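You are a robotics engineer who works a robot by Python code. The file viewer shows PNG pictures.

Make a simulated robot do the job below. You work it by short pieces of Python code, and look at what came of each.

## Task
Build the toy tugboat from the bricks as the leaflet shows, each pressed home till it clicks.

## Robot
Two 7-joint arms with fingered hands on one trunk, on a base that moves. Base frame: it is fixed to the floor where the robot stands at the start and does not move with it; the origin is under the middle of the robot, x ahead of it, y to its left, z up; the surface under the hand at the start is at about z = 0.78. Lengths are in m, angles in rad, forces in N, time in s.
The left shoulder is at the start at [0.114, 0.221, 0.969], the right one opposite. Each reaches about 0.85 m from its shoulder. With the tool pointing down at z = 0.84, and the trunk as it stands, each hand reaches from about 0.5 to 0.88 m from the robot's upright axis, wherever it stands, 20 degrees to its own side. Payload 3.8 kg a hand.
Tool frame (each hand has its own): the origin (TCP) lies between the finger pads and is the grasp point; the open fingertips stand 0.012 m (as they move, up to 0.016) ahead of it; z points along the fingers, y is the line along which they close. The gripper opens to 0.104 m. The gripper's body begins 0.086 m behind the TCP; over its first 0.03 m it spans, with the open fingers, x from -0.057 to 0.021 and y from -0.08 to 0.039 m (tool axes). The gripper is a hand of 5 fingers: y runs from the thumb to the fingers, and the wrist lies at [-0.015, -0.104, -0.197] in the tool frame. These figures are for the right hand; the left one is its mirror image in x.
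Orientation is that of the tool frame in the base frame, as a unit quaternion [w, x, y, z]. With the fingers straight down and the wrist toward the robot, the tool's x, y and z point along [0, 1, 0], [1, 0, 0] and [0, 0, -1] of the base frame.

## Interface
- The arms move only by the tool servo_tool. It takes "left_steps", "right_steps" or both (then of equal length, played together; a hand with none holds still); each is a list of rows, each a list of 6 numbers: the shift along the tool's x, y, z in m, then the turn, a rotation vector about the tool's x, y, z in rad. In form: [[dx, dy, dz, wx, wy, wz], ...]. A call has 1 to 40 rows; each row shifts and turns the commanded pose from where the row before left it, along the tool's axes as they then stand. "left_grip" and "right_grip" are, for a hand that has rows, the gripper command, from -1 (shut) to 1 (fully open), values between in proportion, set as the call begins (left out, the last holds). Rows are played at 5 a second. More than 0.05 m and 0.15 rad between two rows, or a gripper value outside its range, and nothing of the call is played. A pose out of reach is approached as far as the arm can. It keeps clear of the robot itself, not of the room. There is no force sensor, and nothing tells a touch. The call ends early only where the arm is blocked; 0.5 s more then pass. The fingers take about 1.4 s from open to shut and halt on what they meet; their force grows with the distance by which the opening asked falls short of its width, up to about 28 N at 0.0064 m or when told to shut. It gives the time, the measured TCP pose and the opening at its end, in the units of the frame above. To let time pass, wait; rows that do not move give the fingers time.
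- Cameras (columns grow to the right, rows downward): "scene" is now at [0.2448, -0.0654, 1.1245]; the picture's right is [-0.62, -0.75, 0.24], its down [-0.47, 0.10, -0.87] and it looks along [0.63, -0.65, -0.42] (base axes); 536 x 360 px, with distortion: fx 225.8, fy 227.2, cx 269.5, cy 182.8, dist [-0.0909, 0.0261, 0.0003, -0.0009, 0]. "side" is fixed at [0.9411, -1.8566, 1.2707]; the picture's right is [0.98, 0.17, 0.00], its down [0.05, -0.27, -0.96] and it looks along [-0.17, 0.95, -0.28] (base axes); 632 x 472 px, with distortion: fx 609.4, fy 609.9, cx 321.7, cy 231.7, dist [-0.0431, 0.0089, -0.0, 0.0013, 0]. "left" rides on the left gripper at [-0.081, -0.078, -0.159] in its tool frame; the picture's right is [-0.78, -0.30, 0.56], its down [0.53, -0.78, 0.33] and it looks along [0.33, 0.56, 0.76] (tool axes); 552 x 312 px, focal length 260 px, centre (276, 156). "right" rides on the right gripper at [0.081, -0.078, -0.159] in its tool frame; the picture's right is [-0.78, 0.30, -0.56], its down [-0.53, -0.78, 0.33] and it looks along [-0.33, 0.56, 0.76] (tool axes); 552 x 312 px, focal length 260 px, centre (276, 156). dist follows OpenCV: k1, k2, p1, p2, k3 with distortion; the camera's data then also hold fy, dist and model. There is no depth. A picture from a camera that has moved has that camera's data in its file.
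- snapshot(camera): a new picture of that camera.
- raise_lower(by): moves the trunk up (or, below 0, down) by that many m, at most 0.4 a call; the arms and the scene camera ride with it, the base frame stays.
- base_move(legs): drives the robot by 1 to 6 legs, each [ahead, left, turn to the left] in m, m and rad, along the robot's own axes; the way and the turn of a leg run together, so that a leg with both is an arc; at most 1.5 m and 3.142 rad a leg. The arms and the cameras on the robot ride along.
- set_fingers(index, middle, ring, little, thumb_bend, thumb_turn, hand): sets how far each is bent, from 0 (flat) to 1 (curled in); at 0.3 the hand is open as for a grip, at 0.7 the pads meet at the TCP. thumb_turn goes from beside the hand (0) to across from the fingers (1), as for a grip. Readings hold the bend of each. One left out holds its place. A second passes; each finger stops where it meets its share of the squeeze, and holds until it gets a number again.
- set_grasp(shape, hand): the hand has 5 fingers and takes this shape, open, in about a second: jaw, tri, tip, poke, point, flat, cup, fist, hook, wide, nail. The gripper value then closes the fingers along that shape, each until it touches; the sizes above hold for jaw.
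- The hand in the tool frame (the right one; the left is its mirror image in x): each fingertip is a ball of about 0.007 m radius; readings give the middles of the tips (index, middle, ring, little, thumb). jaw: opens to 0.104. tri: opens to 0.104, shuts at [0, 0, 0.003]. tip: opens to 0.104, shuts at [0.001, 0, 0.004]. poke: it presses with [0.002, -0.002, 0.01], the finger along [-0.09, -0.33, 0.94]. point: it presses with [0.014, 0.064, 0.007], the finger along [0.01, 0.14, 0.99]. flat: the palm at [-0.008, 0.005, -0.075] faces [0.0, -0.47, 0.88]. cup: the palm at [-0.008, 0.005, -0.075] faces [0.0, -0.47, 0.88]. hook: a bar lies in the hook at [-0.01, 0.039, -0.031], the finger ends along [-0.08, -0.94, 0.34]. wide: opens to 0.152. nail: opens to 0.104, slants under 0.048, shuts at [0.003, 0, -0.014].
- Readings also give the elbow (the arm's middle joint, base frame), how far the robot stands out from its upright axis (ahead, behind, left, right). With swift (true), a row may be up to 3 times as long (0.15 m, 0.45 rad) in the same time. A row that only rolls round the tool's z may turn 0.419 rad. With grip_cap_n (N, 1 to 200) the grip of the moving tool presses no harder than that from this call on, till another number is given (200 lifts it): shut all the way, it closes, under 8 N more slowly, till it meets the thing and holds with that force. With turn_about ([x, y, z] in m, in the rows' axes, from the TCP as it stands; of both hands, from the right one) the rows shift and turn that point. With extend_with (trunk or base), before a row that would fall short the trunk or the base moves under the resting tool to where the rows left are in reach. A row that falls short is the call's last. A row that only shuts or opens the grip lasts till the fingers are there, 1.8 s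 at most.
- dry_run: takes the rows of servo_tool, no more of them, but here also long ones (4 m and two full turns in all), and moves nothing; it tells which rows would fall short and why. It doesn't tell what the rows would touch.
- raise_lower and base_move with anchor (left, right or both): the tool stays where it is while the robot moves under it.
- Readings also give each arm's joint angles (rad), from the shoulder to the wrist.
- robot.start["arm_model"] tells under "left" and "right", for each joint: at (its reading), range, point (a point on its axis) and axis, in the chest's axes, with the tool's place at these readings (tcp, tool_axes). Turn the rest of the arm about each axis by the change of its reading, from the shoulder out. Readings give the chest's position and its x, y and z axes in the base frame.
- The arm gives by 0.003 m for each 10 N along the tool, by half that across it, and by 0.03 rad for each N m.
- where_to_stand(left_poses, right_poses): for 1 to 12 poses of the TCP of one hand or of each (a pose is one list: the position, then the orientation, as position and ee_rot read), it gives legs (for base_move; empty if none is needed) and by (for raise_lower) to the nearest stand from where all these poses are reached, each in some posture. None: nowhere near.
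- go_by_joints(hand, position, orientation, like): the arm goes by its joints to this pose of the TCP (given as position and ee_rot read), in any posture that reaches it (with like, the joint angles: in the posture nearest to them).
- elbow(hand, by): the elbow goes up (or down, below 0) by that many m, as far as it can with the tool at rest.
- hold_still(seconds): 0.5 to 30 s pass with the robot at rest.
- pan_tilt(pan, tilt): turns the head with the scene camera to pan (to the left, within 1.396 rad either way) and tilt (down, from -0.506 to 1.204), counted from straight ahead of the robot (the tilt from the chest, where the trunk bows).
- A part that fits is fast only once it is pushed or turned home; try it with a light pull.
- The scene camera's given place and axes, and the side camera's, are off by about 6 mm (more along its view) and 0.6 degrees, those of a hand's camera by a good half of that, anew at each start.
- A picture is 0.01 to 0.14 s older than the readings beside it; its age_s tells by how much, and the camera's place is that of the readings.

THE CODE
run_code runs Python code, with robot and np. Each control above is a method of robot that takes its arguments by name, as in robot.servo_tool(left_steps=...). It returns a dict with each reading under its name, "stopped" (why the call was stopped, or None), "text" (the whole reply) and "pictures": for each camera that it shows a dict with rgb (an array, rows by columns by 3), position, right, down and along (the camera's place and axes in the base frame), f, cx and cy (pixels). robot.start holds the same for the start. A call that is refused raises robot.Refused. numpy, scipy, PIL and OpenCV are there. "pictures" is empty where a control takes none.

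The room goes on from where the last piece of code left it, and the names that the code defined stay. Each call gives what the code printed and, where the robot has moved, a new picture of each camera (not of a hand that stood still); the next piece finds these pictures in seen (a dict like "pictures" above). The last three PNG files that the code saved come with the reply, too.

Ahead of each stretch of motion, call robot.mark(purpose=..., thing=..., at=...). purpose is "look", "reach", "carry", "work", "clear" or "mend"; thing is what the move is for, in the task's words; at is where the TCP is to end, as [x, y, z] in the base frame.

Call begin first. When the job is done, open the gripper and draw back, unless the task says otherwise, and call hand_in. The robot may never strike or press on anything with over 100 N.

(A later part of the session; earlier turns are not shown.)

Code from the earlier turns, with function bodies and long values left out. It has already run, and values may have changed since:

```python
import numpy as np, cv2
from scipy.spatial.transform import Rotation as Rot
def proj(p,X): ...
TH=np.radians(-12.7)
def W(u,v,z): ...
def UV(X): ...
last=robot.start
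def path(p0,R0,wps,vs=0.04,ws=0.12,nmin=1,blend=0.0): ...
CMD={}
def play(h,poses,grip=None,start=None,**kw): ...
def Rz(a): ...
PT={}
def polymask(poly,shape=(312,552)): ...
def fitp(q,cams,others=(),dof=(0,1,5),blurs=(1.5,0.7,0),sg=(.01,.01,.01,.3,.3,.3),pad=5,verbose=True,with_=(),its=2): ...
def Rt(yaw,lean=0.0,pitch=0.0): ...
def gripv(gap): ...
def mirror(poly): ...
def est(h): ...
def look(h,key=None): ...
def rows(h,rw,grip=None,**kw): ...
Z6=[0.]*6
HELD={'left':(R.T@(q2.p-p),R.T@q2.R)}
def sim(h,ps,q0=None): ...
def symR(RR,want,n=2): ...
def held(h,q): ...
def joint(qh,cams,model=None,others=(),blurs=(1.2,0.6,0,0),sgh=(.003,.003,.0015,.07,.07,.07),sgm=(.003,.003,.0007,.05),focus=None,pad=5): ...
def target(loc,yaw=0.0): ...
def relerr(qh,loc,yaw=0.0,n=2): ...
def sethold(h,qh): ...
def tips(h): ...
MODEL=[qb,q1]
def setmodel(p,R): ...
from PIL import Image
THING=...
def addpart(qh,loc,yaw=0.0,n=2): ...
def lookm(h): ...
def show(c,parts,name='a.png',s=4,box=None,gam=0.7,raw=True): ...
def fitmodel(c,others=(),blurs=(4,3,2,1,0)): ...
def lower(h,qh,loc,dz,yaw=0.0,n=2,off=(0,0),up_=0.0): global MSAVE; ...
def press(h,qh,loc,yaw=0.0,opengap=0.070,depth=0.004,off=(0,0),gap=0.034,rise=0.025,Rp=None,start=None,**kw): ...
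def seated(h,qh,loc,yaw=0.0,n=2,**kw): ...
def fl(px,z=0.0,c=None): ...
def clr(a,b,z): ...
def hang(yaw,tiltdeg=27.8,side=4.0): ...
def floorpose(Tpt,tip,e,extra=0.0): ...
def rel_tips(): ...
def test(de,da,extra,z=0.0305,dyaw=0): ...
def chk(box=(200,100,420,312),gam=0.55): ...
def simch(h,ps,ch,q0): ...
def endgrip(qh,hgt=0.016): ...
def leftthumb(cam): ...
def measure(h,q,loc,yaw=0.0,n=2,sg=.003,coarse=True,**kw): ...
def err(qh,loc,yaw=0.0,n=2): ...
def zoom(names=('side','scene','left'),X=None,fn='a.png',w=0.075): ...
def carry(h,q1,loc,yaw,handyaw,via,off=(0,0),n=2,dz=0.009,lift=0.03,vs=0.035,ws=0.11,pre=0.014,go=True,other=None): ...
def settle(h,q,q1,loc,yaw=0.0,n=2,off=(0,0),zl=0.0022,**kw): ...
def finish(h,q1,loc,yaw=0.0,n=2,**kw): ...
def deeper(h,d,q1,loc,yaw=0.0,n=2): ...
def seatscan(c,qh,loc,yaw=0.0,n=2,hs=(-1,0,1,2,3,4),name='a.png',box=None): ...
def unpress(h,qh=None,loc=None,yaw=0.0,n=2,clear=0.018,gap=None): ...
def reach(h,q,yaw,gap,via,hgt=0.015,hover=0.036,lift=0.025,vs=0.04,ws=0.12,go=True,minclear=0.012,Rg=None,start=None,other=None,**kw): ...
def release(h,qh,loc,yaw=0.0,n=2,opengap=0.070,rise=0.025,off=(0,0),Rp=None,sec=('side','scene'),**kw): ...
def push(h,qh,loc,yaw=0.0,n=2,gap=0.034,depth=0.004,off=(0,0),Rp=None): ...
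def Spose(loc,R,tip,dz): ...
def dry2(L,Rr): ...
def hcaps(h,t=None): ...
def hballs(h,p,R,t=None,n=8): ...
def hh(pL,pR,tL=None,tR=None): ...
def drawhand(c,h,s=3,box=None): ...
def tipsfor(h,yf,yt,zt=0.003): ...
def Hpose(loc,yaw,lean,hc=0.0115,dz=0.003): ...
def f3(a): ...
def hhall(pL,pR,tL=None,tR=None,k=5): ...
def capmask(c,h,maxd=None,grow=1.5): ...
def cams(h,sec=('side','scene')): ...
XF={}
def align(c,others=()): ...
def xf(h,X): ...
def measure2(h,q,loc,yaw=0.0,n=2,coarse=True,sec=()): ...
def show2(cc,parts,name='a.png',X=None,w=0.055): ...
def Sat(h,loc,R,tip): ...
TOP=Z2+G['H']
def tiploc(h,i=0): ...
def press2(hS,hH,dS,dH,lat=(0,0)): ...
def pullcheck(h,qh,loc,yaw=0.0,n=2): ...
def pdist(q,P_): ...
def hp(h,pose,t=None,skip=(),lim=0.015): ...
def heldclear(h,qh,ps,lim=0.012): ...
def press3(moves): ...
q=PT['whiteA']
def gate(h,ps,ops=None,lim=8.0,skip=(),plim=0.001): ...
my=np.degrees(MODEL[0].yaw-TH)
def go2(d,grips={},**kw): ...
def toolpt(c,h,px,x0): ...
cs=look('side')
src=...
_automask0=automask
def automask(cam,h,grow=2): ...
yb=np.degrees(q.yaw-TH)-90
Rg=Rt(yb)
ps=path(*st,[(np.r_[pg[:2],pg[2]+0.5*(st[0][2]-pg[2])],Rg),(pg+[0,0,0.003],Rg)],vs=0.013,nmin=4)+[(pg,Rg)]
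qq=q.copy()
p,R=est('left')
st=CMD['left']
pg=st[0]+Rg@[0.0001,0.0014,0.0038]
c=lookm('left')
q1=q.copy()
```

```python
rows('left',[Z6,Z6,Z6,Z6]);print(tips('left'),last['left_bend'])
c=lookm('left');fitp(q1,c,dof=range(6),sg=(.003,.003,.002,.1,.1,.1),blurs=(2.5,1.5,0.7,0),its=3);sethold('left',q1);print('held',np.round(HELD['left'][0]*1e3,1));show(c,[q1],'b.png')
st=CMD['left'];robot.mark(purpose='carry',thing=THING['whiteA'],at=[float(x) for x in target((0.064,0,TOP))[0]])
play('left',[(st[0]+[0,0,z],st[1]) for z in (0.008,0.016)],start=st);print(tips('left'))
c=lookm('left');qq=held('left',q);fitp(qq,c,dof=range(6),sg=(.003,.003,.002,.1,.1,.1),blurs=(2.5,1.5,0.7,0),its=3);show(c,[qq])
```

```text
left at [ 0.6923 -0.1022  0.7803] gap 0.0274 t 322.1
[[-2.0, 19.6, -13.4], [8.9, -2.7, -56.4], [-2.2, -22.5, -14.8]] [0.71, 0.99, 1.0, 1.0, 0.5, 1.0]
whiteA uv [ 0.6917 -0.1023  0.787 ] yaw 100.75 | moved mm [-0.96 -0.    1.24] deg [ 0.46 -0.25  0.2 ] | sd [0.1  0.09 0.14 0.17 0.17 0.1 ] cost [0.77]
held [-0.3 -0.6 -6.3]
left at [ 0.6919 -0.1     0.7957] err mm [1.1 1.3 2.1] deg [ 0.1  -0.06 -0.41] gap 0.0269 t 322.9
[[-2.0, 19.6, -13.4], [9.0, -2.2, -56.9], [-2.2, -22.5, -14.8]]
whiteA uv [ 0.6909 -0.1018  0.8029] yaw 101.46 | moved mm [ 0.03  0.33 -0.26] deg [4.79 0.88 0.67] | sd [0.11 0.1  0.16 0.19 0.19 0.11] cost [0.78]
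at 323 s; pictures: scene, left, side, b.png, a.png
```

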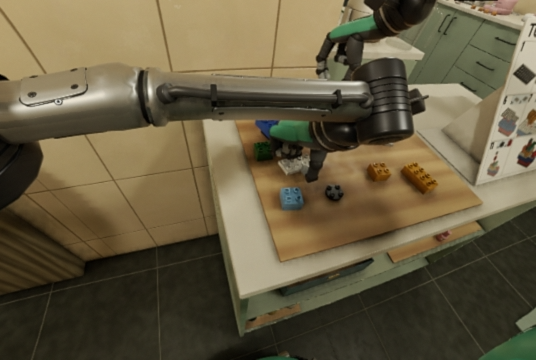

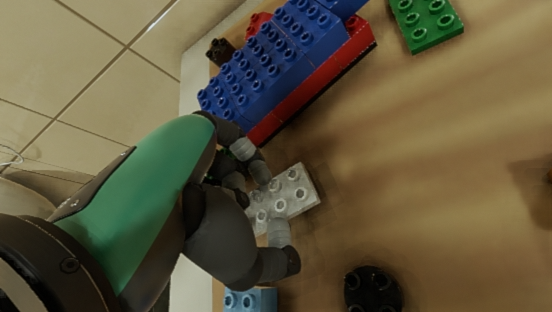

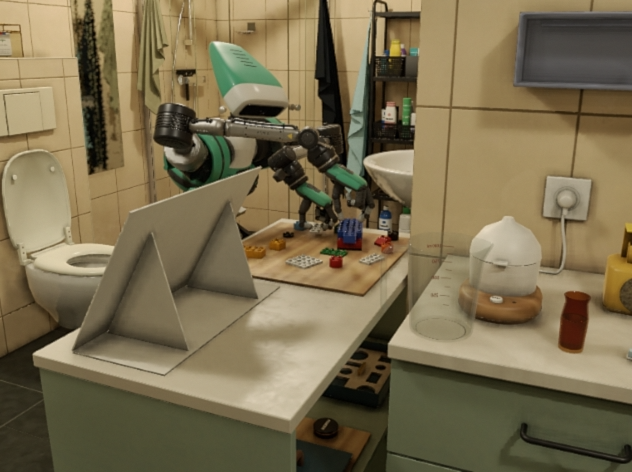

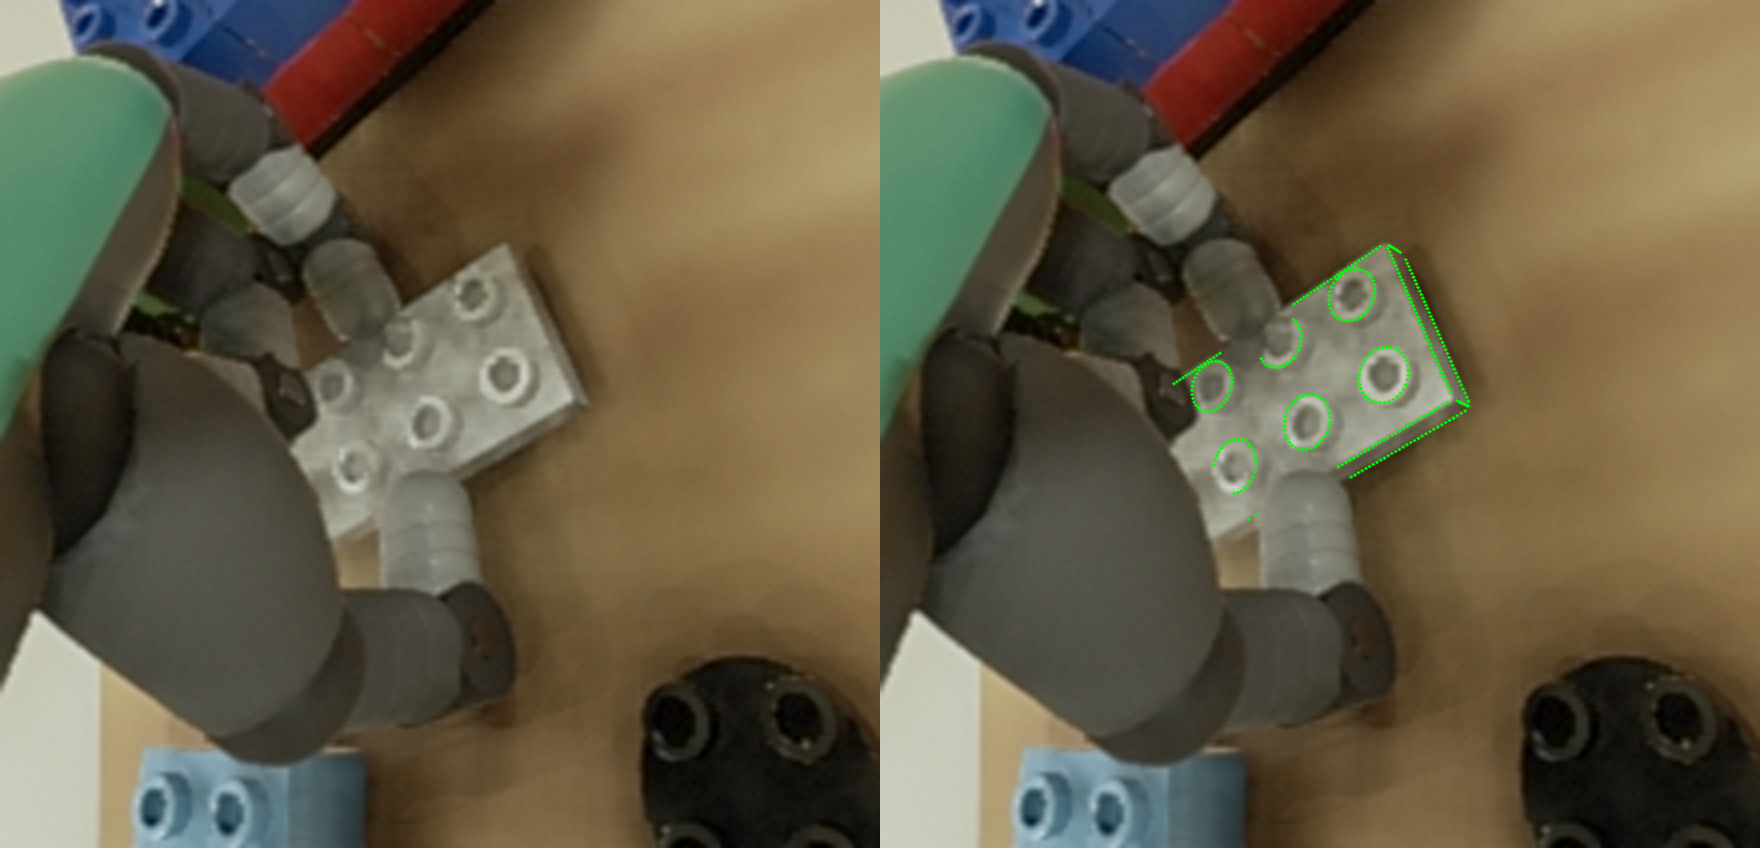

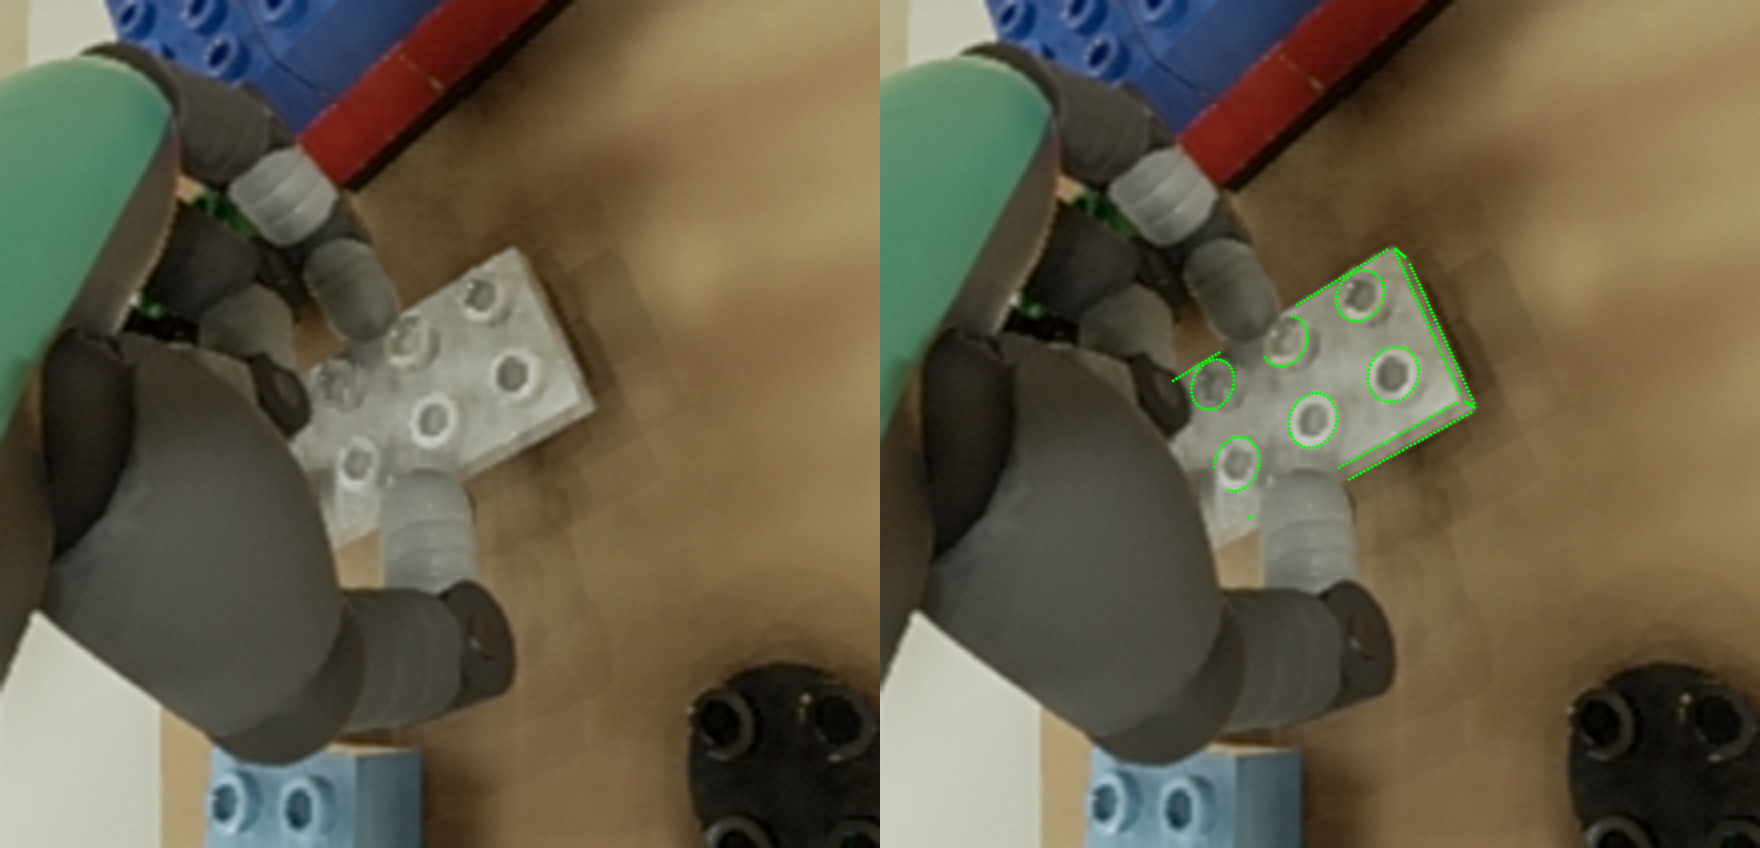

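```python
sethold('left',qq);q1=qq;LOC=(0.064,0,TOP);YAW=np.pi/2
setmodel(np.r_[MODEL[0].p[:2],0.786],Rz(MODEL[0].yaw))
via=[(W(0.70,-0.095,0.848),Rt(-12)),(W(0.76,-0.078,0.858),Rt(-55))]
ps=carry('left',q1,LOC,YAW,my-180,via,n=2,dz=0.011,lift=0.02,pre=0.011,ws=0.11,go=False)
print(heldclear('left',q1,ps));gate('left',ps,skip=('whiteA',))
carry('left',q1,LOC,YAW,my-180,via,n=2,dz=0.011,lift=0.02,pre=0.011,ws=0.11)
q1,cc=measure2('left',q,LOC,YAW,2);show2(cc,MODEL+[q1],w=0.05)
```

```text
rows 19 ikerr 0.0001 clear [0.264 0.265] elbow [0.604 0.305 0.969] minz 0.969 [ 1.89  0.07 -1.33  1.18  1.61 -1.14 -0.16]
[(29, 'green2'), (34, 'green2'), (38, 'blueB'), (36, 'blueB'), (33, 'blueB'), (29, 'blueB'), (27, 'blueB'), (27, 'blueB'), (27, 'blueB'), (28, 'blueB'), (28, 'blueB'), (27, 'blueB'), (26, 'blueB'), (23, 'blueB'), (19, 'blueC'), (18, 'blueB'), (13, 'blueB'), (8, 'blueB'), (7, 'blueB')]
hands min 81.6 hits []
rows 19 ikerr 0.0001 clear [0.264 0.265] elbow [0.604 0.305 0.969] minz 0.969 [ 1.89  0.07 -1.33  1.18  1.61 -1.14 -0.16]
left [ 0.7796 -0.0771  0.8367] t 327.2 [[-2.0, 19.6, -13.4], [9.0, -2.2, -56.9], [-0.9, -21.4, -14.0]] elbow [0.6046 0.3073 0.9675]
model [ 0.8031 -0.1366  0.7861] 107.94 moved [-0.19  0.48  0.08] 0.07 | held moved [ 0.85 -0.47 -1.95] [ 0.28 -3.01 -1.63] sd [0.04 0.05 0.09] [0.11 0.11 0.06] cams [] [0.77]
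align right [-2.9 -2.1  2.8] [ 0.18 -0.54  0.03] 0.51
model [ 0.803  -0.1365  0.7862] 107.94 moved [-0.15  0.06  0.12] -0.0 | held moved [-0.09  0.08  0.13] [ 0.14  0.42 -0.1 ] sd [0.02 0.02 0.03] [0.06 0.05 0.02] cams [-0.3 -0.6] [0.77, 0.41]
whiteA vs seat (model axes) mm [0.08 1.45 8.48] deg [-2.81  0.26 -0.66]
held [ 0.9  0.1 -4.3]
at 327 s; pictures: scene, left, side, a.png
```

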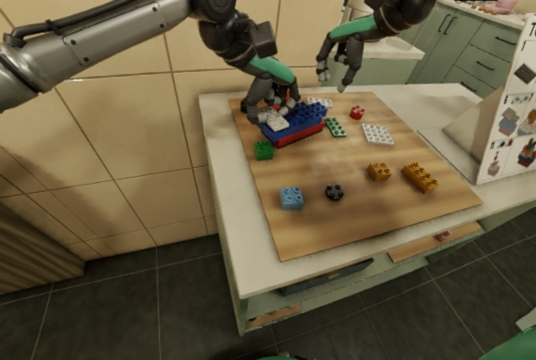

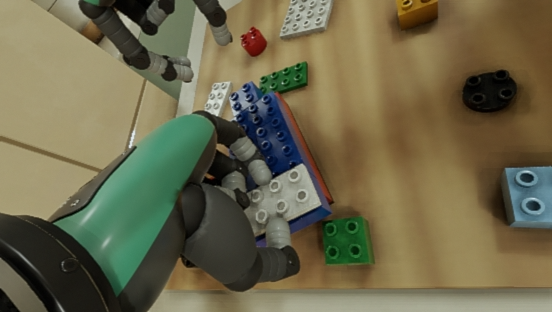

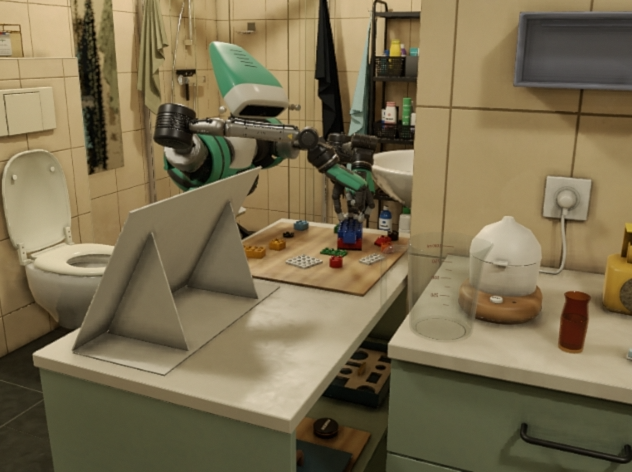

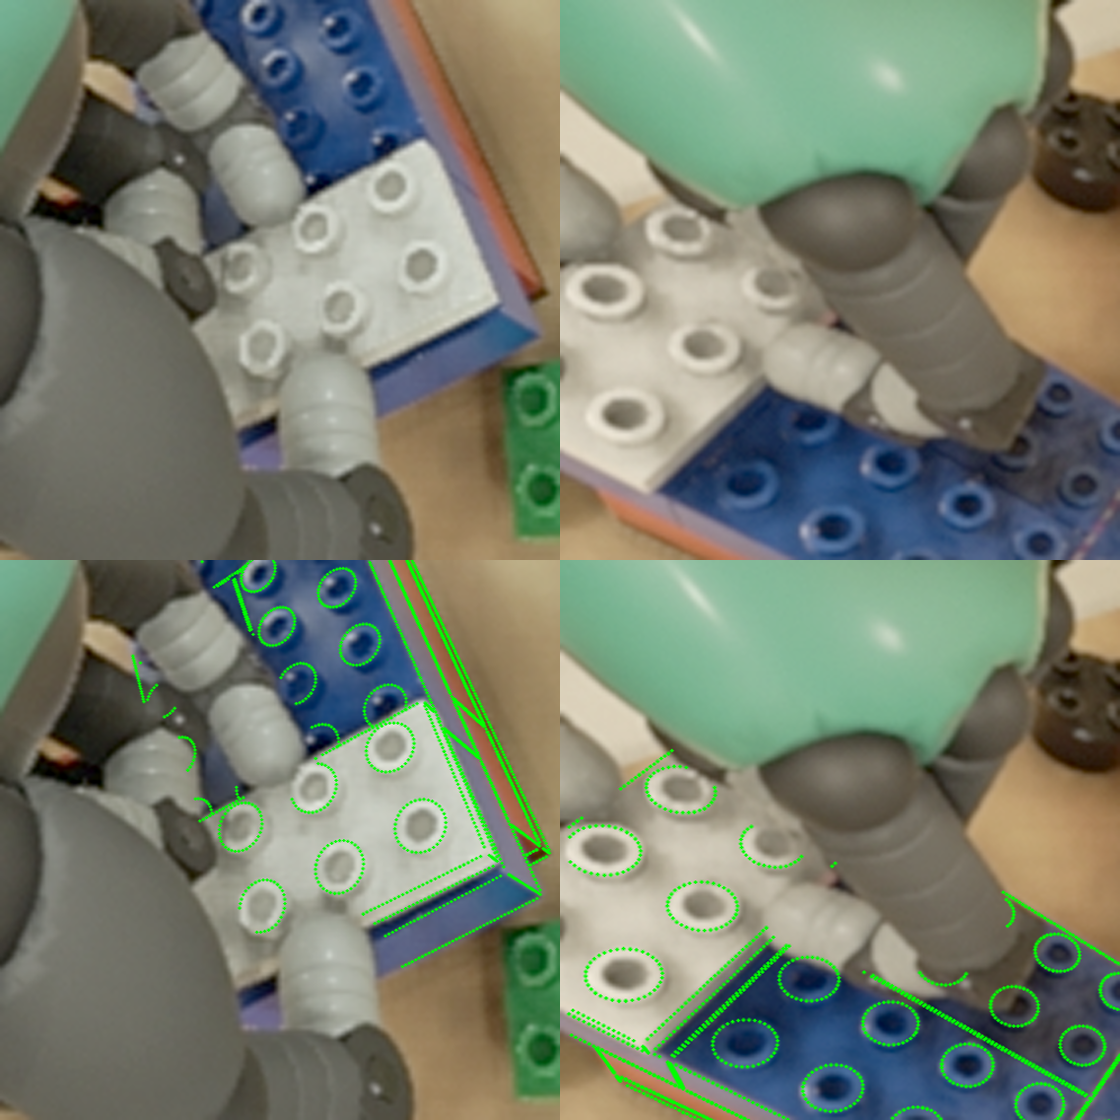

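```python
lower('left',q1,LOC,0.002,YAW,2);print(tips('left'))
q1,cc=measure2('left',q,LOC,YAW,2,coarse=False);show2(cc,MODEL+[q1],w=0.05)
```

```text
left at [ 0.7828 -0.0765  0.8313] err mm [ 0.9 -0.5  2.4] deg [-0.21 -0.13 -0.17] gap 0.0267 t 328.2
[[-2.0, 19.6, -13.4], [9.0, -2.2, -56.9], [-0.9, -21.4, -14.0]]
model [ 0.8032 -0.1364  0.7857] 107.93 moved [ 0.26  0.14 -0.48] -0.01 | held moved [-0.19  0.08  0.25] [-0.02 -0.18  0.05] sd [0.04 0.06 0.11] [0.11 0.11 0.06] cams [] [0.82]
align right [-0.1 -2.4  1. ] [-0.06 -1.23 -1.63] 0.68
model [ 0.8032 -0.1363  0.7858] 107.98 moved [-0.06  0.07  0.11] 0.05 | held moved [-0.44  0.34  0.82] [ 0.24  0.57 -0.08] sd [0.02 0.03 0.05] [0.1  0.05 0.04] cams [0.4 0.2] [0.83, 0.7]
whiteA vs seat (model axes) mm [0.99 0.35 5.33] deg [ 0.2  -0.35 -0.21]
held [ 0.3 -0.5 -5.3]
at 328 s; pictures: scene, left, side, a.png
```

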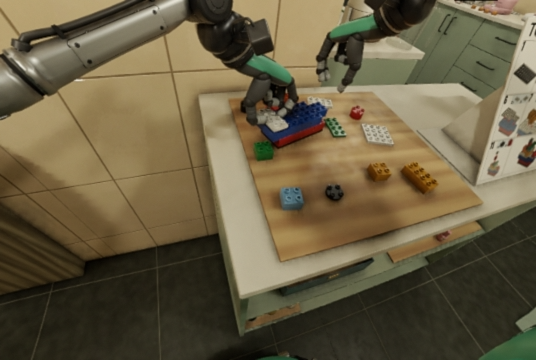

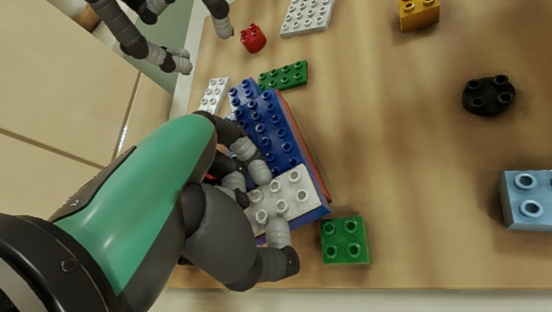

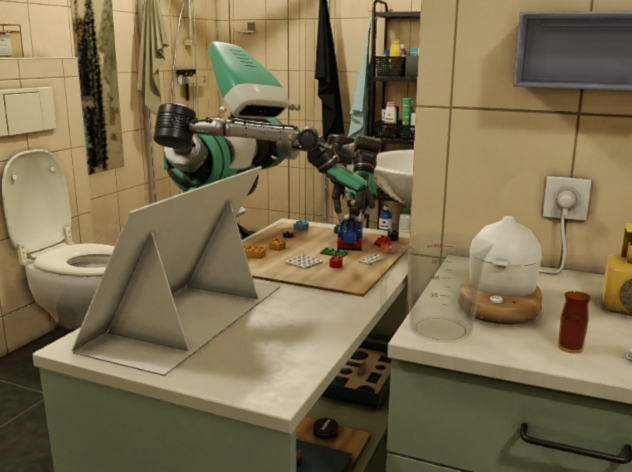

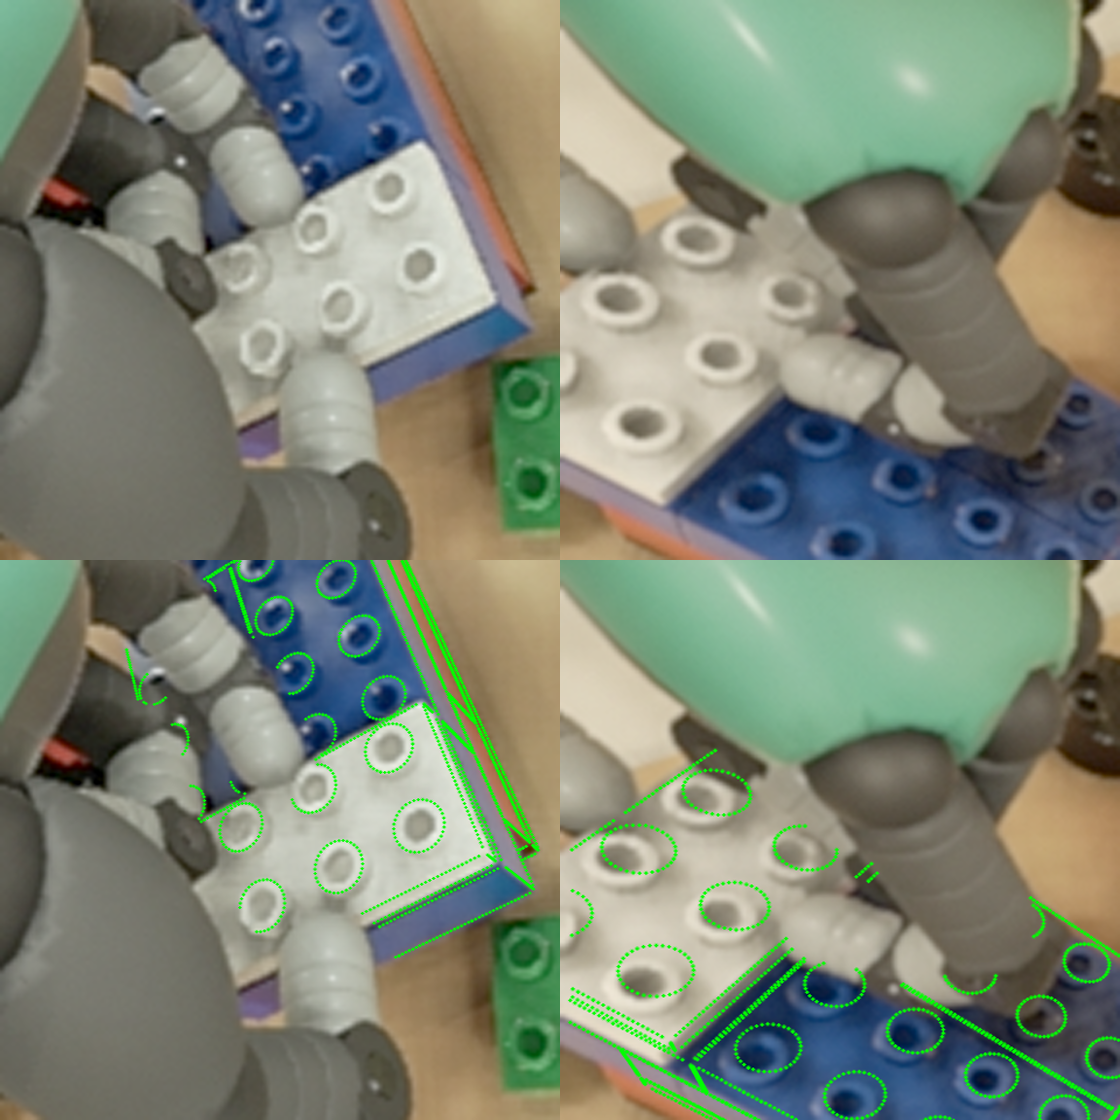

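```python
def camx(c,p0,p1,Rd):
    c2=dict(c);c2['position']=p0+Rd.T@(np.array(c['position'])-p1)
    for k in ('right','down','along'): c2[k]=Rd.T@np.array(c[k])
    return c2
def align(c,others=(),extra=()):
    p0,R0=MODEL[0].p.copy(),MODEL[0].R.copy();best=None
    cands=[np.zeros(3),W(0.003,0,0),W(-0.003,0,0),W(0,0.003,0),W(0,-0.003,0)]+list(extra)
    if c['h'] in XF: cands=[xf(c['h'],p0)-p0]+cands
    for d in cands:
        setmodel(p0+d,R0);os=[o.copy() for o in others]
        for o in os: o.p=o.p+d
        vs=fitp(MODEL[0],c,with_=MODEL[1:]+os,dof=(0,1,2,5),sg=(.004,.004,.002,.01,.01,.015),blurs=(2.5,1.5,0.8,0),its=3,verbose=False)
        if not vs: continue
        if best is None or vs[0].cost<best[0]-0.01: best=(vs[0].cost,MODEL[0].p.copy(),MODEL[0].R.copy(),os)
    if best is None: setmodel(p0,R0);print('align: not in view');return c
    setmodel(*best[1:3]);vs=fitp(MODEL[0],c,others=best[3],with_=MODEL[1:],dof=range(6),sg=(.003,.003,.002,.006,.006,.01),blurs=(0.8,0,0),verbose=False)
    p1,R1=MODEL[0].p.copy(),MODEL[0].R.copy();setmodel(p0,R0);Rd=R1@R0.T;XF[c['h']]=(p0,p1,Rd)
    print('align',c['h'],np.round(UV(p1-p0)*1e3,1),np.round(np.degrees(UV(Rot.from_matrix(Rd).as_rotvec())),2),round(float(vs[0].cost),2))
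    return camx(c,p0,p1,Rd)
XF['right']=(MODEL[0].p.copy(),MODEL[0].p+W(-0.003,-0.0023,0.003),np.eye(3));HELD['left']=(np.array([0.0009,0.0001,-0.0043]),HELD['left'][1])
q1,cc=measure2('left',q,LOC,YAW,2,coarse=False);show2(cc,MODEL+[q1],w=0.05)
```

```text
model [ 0.8033 -0.1365  0.7855] 107.93 moved [ 0.14 -0.2  -0.29] -0.05 | held moved [-0.26  0.12  0.32] [-0.21 -0.52  0.09] sd [0.04 0.05 0.1 ] [0.11 0.11 0.06] cams [] [0.76]
align right [-3.  -2.1  3.3] [ 0.2  -0.6   0.08] 0.43
model [ 0.8032 -0.1365  0.7855] 107.92 moved [-0.09  0.01 -0.02] -0.0 | held moved [ 0.26 -0.19 -0.51] [-0.06  0.08 -0.03] sd [0.02 0.02 0.03] [0.06 0.05 0.02] cams [-0.4 -0.3] [0.76, 0.45]
whiteA vs seat (model axes) mm [ 0.5  -0.08  4.39] deg [-0.13  0.04 -0.1 ]
held [ 0.9  0.2 -4.1]
at 328 s; pictures: a.png
```

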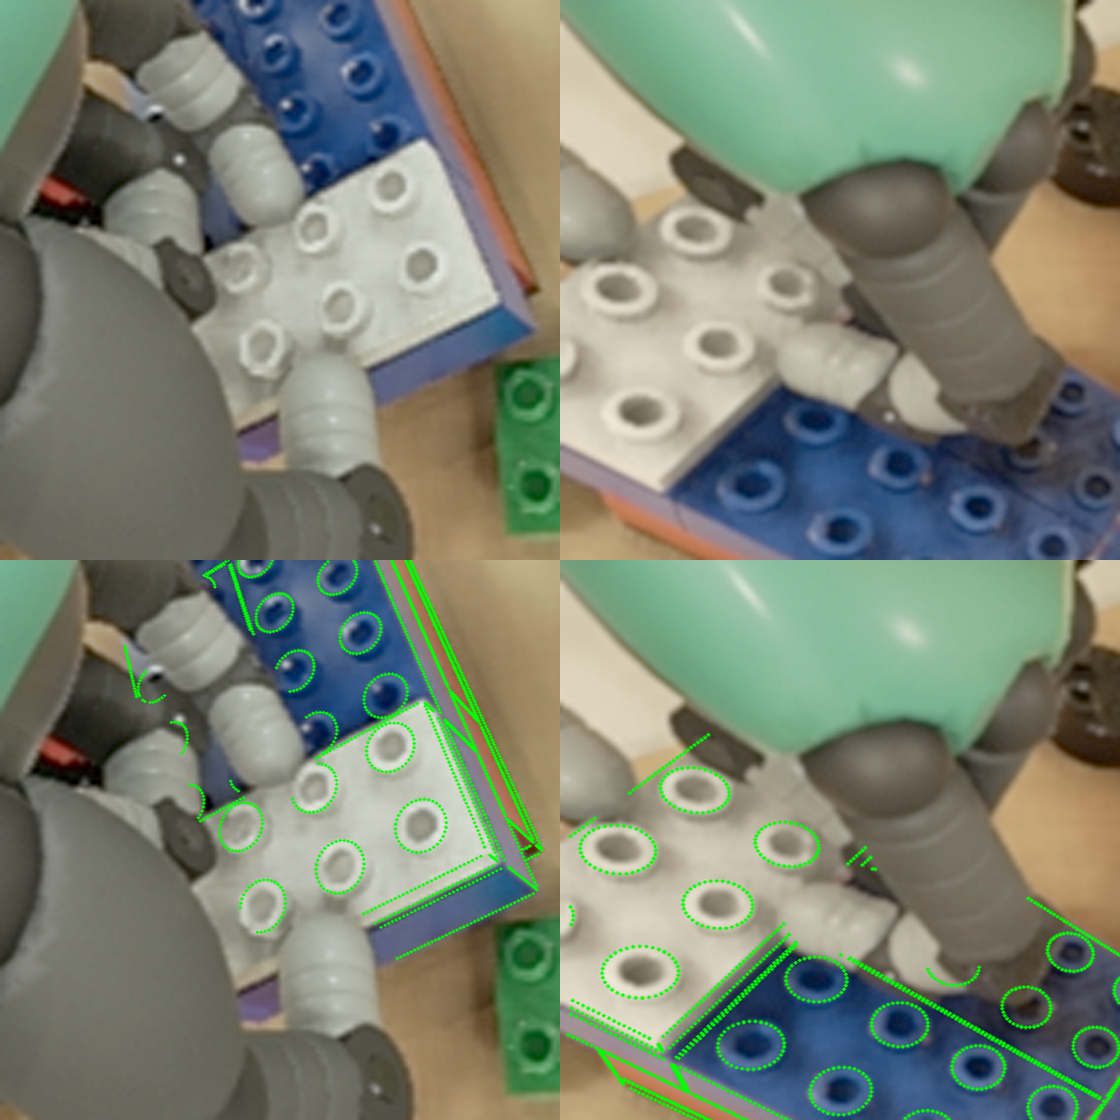

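```python
st=CMD['left'];bx=MODEL[0].R[:,0];p0=st[0]-0.0004*bx-[0,0,0.0012]
play('left',[(p0,st[1])],start=st)
robot.mark(purpose='clear',thing=THING['whiteA'],at=[float(x) for x in p0+[0,0,0.024]])
play('left',[(p0+[0,0,z],st[1]) for z in (0,0.001,0.003,0.012,0.024)],gripv(0.042),start=(p0,st[1]))
def check2(h,qh,loc,yaw=0.0,n=2,w=0.05,z=None):
    oh='left' if h=='right' else 'right';cc=cams(h,sec=(oh,))
    if z is not None: tp,TR=target(loc,yaw);qh.p=tp+[0,0,z];qh.R=symR(TR,qh.R,n)
    fitp(MODEL[0],cc[0],with_=MODEL[1:]+[qh],dof=(0,1,2,5),sg=(.004,.004,.001,.01,.01,.03),blurs=(3,2,1,0),verbose=False)
    cc[1]=align(cc[1],[qh]);joint(qh,cc,sgh=(.002,.002,.002,.07,.07,.05));relerr(qh,loc,yaw,n);show2(cc,MODEL+[qh],w=w);return cc
cc=check2('left',q1,LOC,YAW,2,z=0.003)
```

```text
left at [ 0.7828 -0.0766  0.8308] err mm [ 0.8 -0.3  3.1] deg [-0.06 -0.21 -0.17] gap 0.0274 t 328.7
left at [ 0.7829 -0.0756  0.8513] err mm [ 0.9  0.7 -0.4] deg [-0.06 -0.21 -0.17] gap 0.0419 t 330.9
align right [-3.1 -2.1  0.2] [ 0.12 -0.71  0.12] 0.5
model [ 0.8033 -0.1361  0.7887] 107.76 moved [-0.17  0.03  0.04] 0.02 | held moved [0.   0.06 0.15] [-0.47 -0.12 -0.07] sd [0.02 0.02 0.03] [0.06 0.04 0.02] cams [-0.5 -0.7] [0.71, 0.51]
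whiteA vs seat (model axes) mm [-0.06 -0.19  3.11] deg [ 0.03  0.49 -0.09]
at 331 s; pictures: scene, left, side, a.png
```

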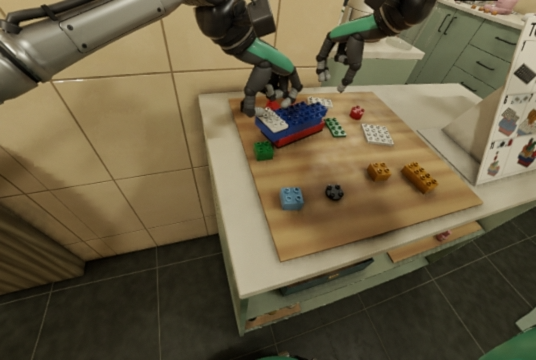

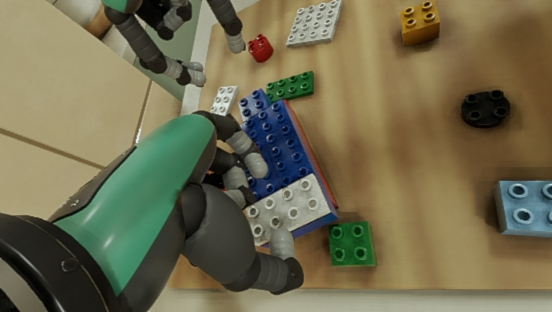

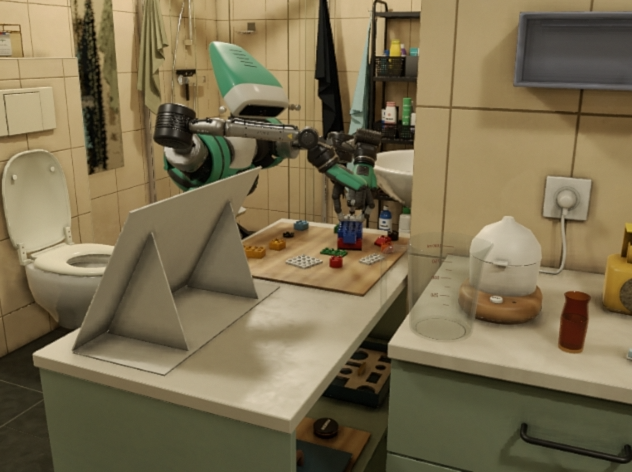

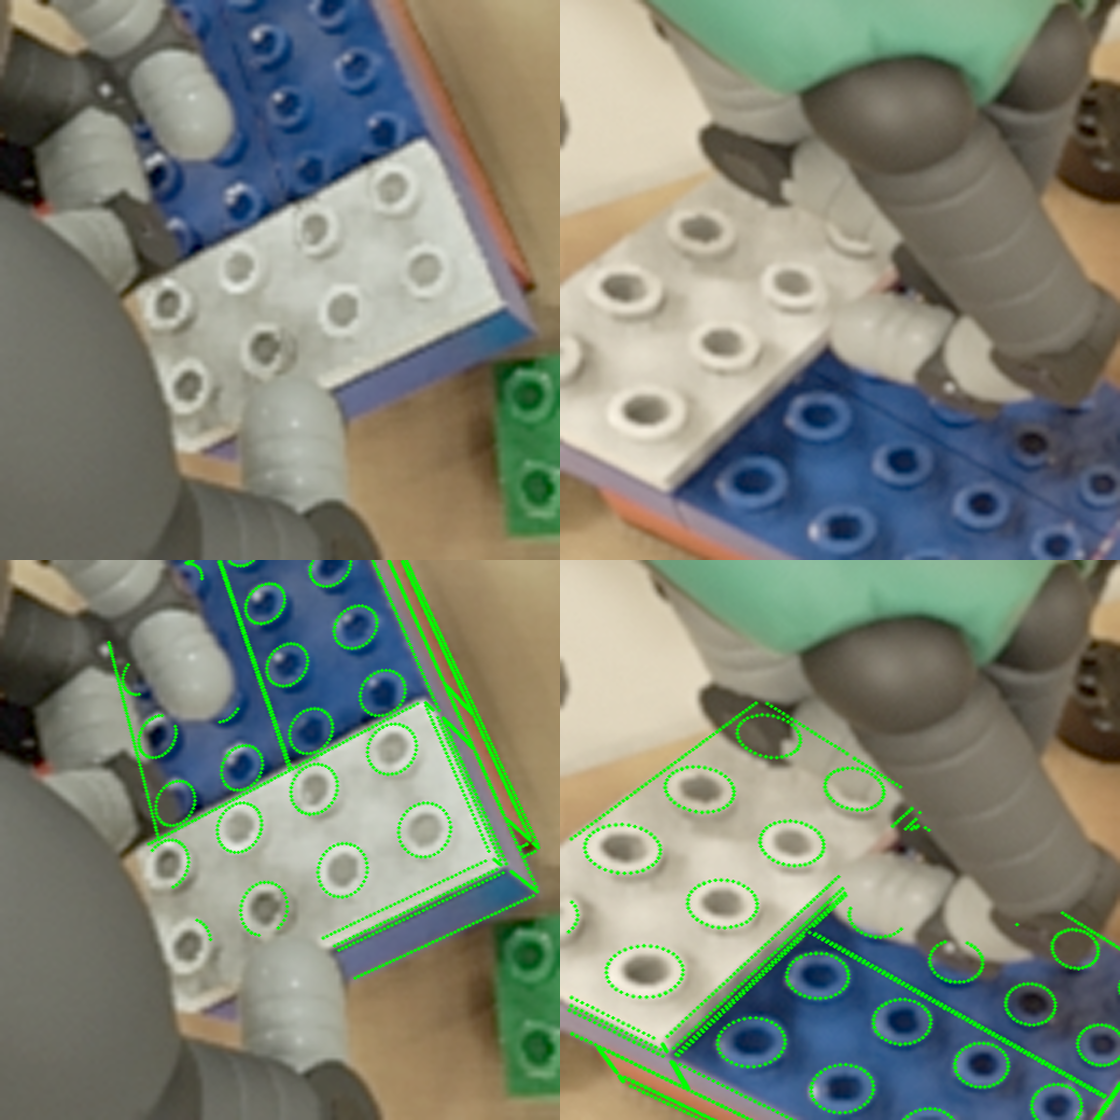

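```python
my=np.degrees(MODEL[0].yaw-TH);Rp=Rt(my-90)
pc=xf('right',target((0.0628,0,TOP+q1.h))[0]);LW2=(W(0.73,0.06,0.89),Rt(-60,0,-8))
lp=path(*est('left'),[(est('left')[0]+W(-0.005,0.02,0.016),Rt(-69)),LW2],vs=0.03)
rp=path(*est('right'),[(pc+W(0.004,-0.012,0.036),Rp),(pc+[0,0,0.027],Rp)],vs=0.024)
rp=[est('right')]+rp
gate('right',rp,lp,skip=());print(sim('right',rp)[1].round(2),len(lp),len(rp))
robot.mark(purpose='reach',thing=THING['whiteA'],at=[float(x) for x in pc+[0,0,0.018]])
go2({'left':(est('left'),lp),'right':(est('right'),rp)})
def reframe(h,extra=()):
    """take MODEL (and extra parts) into hand h's frame"""
    p0,p1,Rd=XF[h];d=xf(h,MODEL[0].p)-MODEL[0].p
    for o in extra: o.p=o.p+d
    setmodel(MODEL[0].p+d,Rz(MODEL[0].yaw));oh='left' if h=='right' else 'right';XF[oh]=(MODEL[0].p.copy(),MODEL[0].p-d,np.eye(3));XF[h]=(MODEL[0].p.copy(),MODEL[0].p.copy(),np.eye(3))
reframe('right',[q1]);cc=check2('right',q1,LOC,YAW,2,z=0.003)
p,R=est('right');print('TCP in model',np.round(MODEL[0].R.T@(p-MODEL[0].p)*1e3,1))
```

```text
hands min 66.6 hits []
[-0.15  2.37  0.58  1.99  1.76 -0.68  0.68] 7 10
left [0.7304 0.0593 0.8904] err [ 0.4 -0.7  0.4] [[-0.8, 28.3, -13.3], [9.0, -3.1, -48.0], [0.0, -29.3, -13.8]] 0.0419 t 333.4
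right [ 0.7813 -0.0791  0.8681] err [ 1.1 -0.6  1.2] [[9.1, 23.7, 4.5], [-9.3, 24.4, 3.4], [-0.1, -24.8, 2.3]] 0.0333 t 333.4
align left [ 2.3  2.7 -2.7] [ 0.34 -0.05 -0.04] 0.91
model [ 0.8012 -0.1392  0.7887] 107.92 moved [ 0.07 -0.14 -0.09] -0.03 | held moved [ 0.21 -0.18 -0.41] [-1.22 -0.31  0.07] sd [0.03 0.03 0.06] [0.08 0.06 0.04] cams [ 0.2 -0. ] [0.57, 0.89]
whiteA vs seat (model axes) mm [-0.15 -0.09  2.68] deg [0.08 1.26 0.1 ]
TCP in model [63.3  0.4 79.4]
at 333 s; pictures: scene, right, left, side, a.png
```

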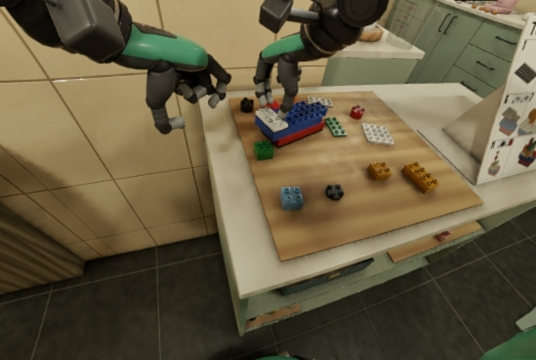

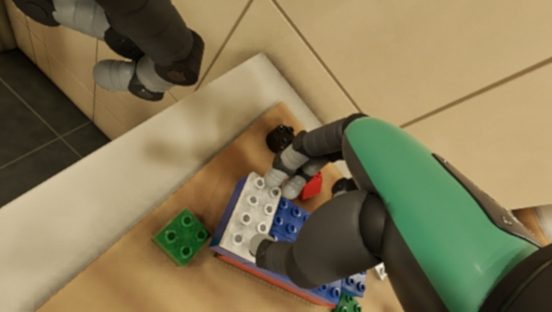

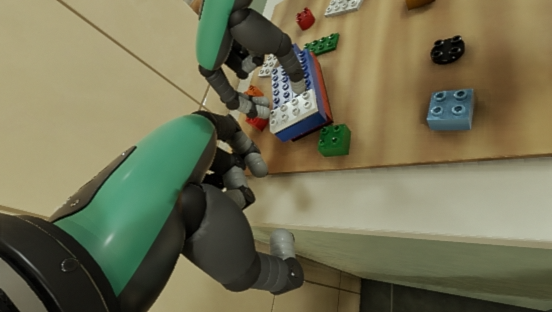

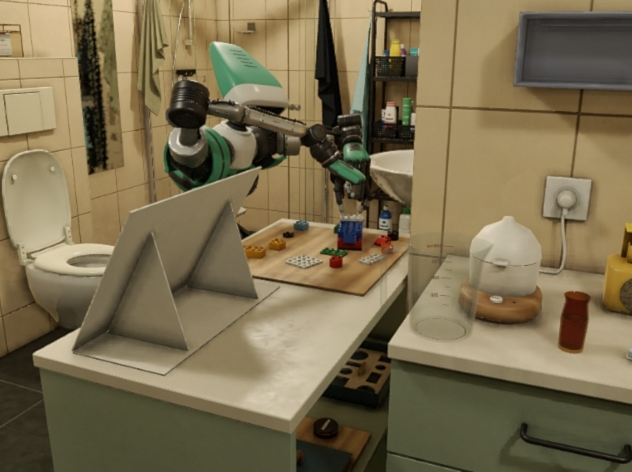

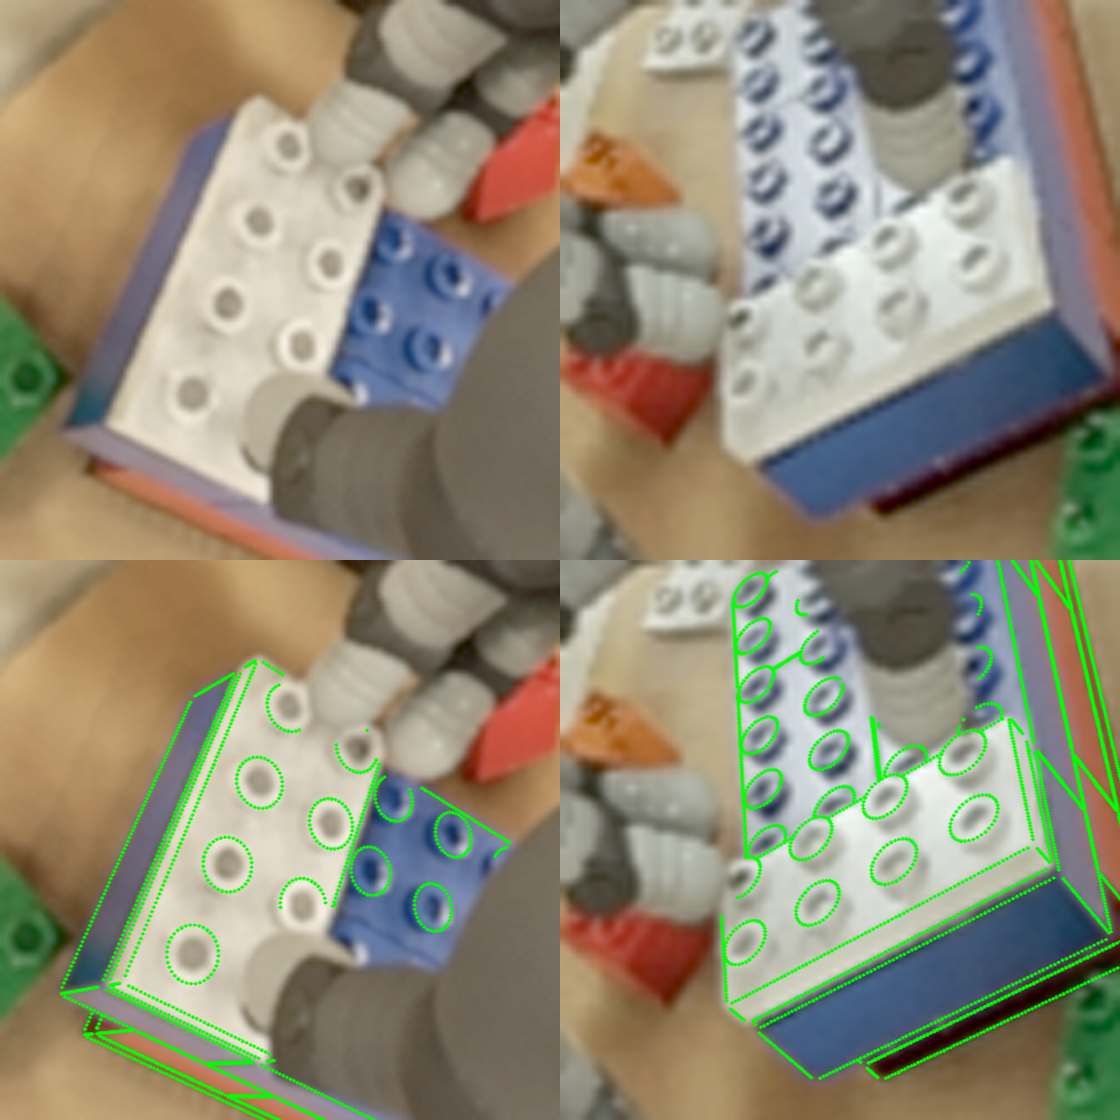

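```python
robot.mark(purpose='work',thing=THING['whiteA'],at=[float(x) for x in pc+[0,0,0.015]])
c=push('right',q1,LOC,YAW,2,gap=0.034,depth=-0.001,off=(-0.0013,0),Rp=Rp);zoom(names=('side','scene','left'),X=q1.p-[0,0,0.015],fn='b.png',w=0.07)
```

```text
right at [ 0.7823 -0.0763  0.8557] err mm [ 0.4  3.3 16.5] deg [-0.   -0.92 -0.27] gap 0.0351 t 335.2
pressed: TCP over seated top 14.7 mm, lag 13.7 [[7.6, 23.5, 4.1], [-9.3, 24.4, 3.4], [-1.3, -25.0, 3.1]]
seat scan [(-1, 0.576), (0, 0.574), (1, 0.591), (2, 0.623), (3, 0.711), (4, 0.713)]
at 335 s; pictures: scene, right, side, a.png, b.png
```

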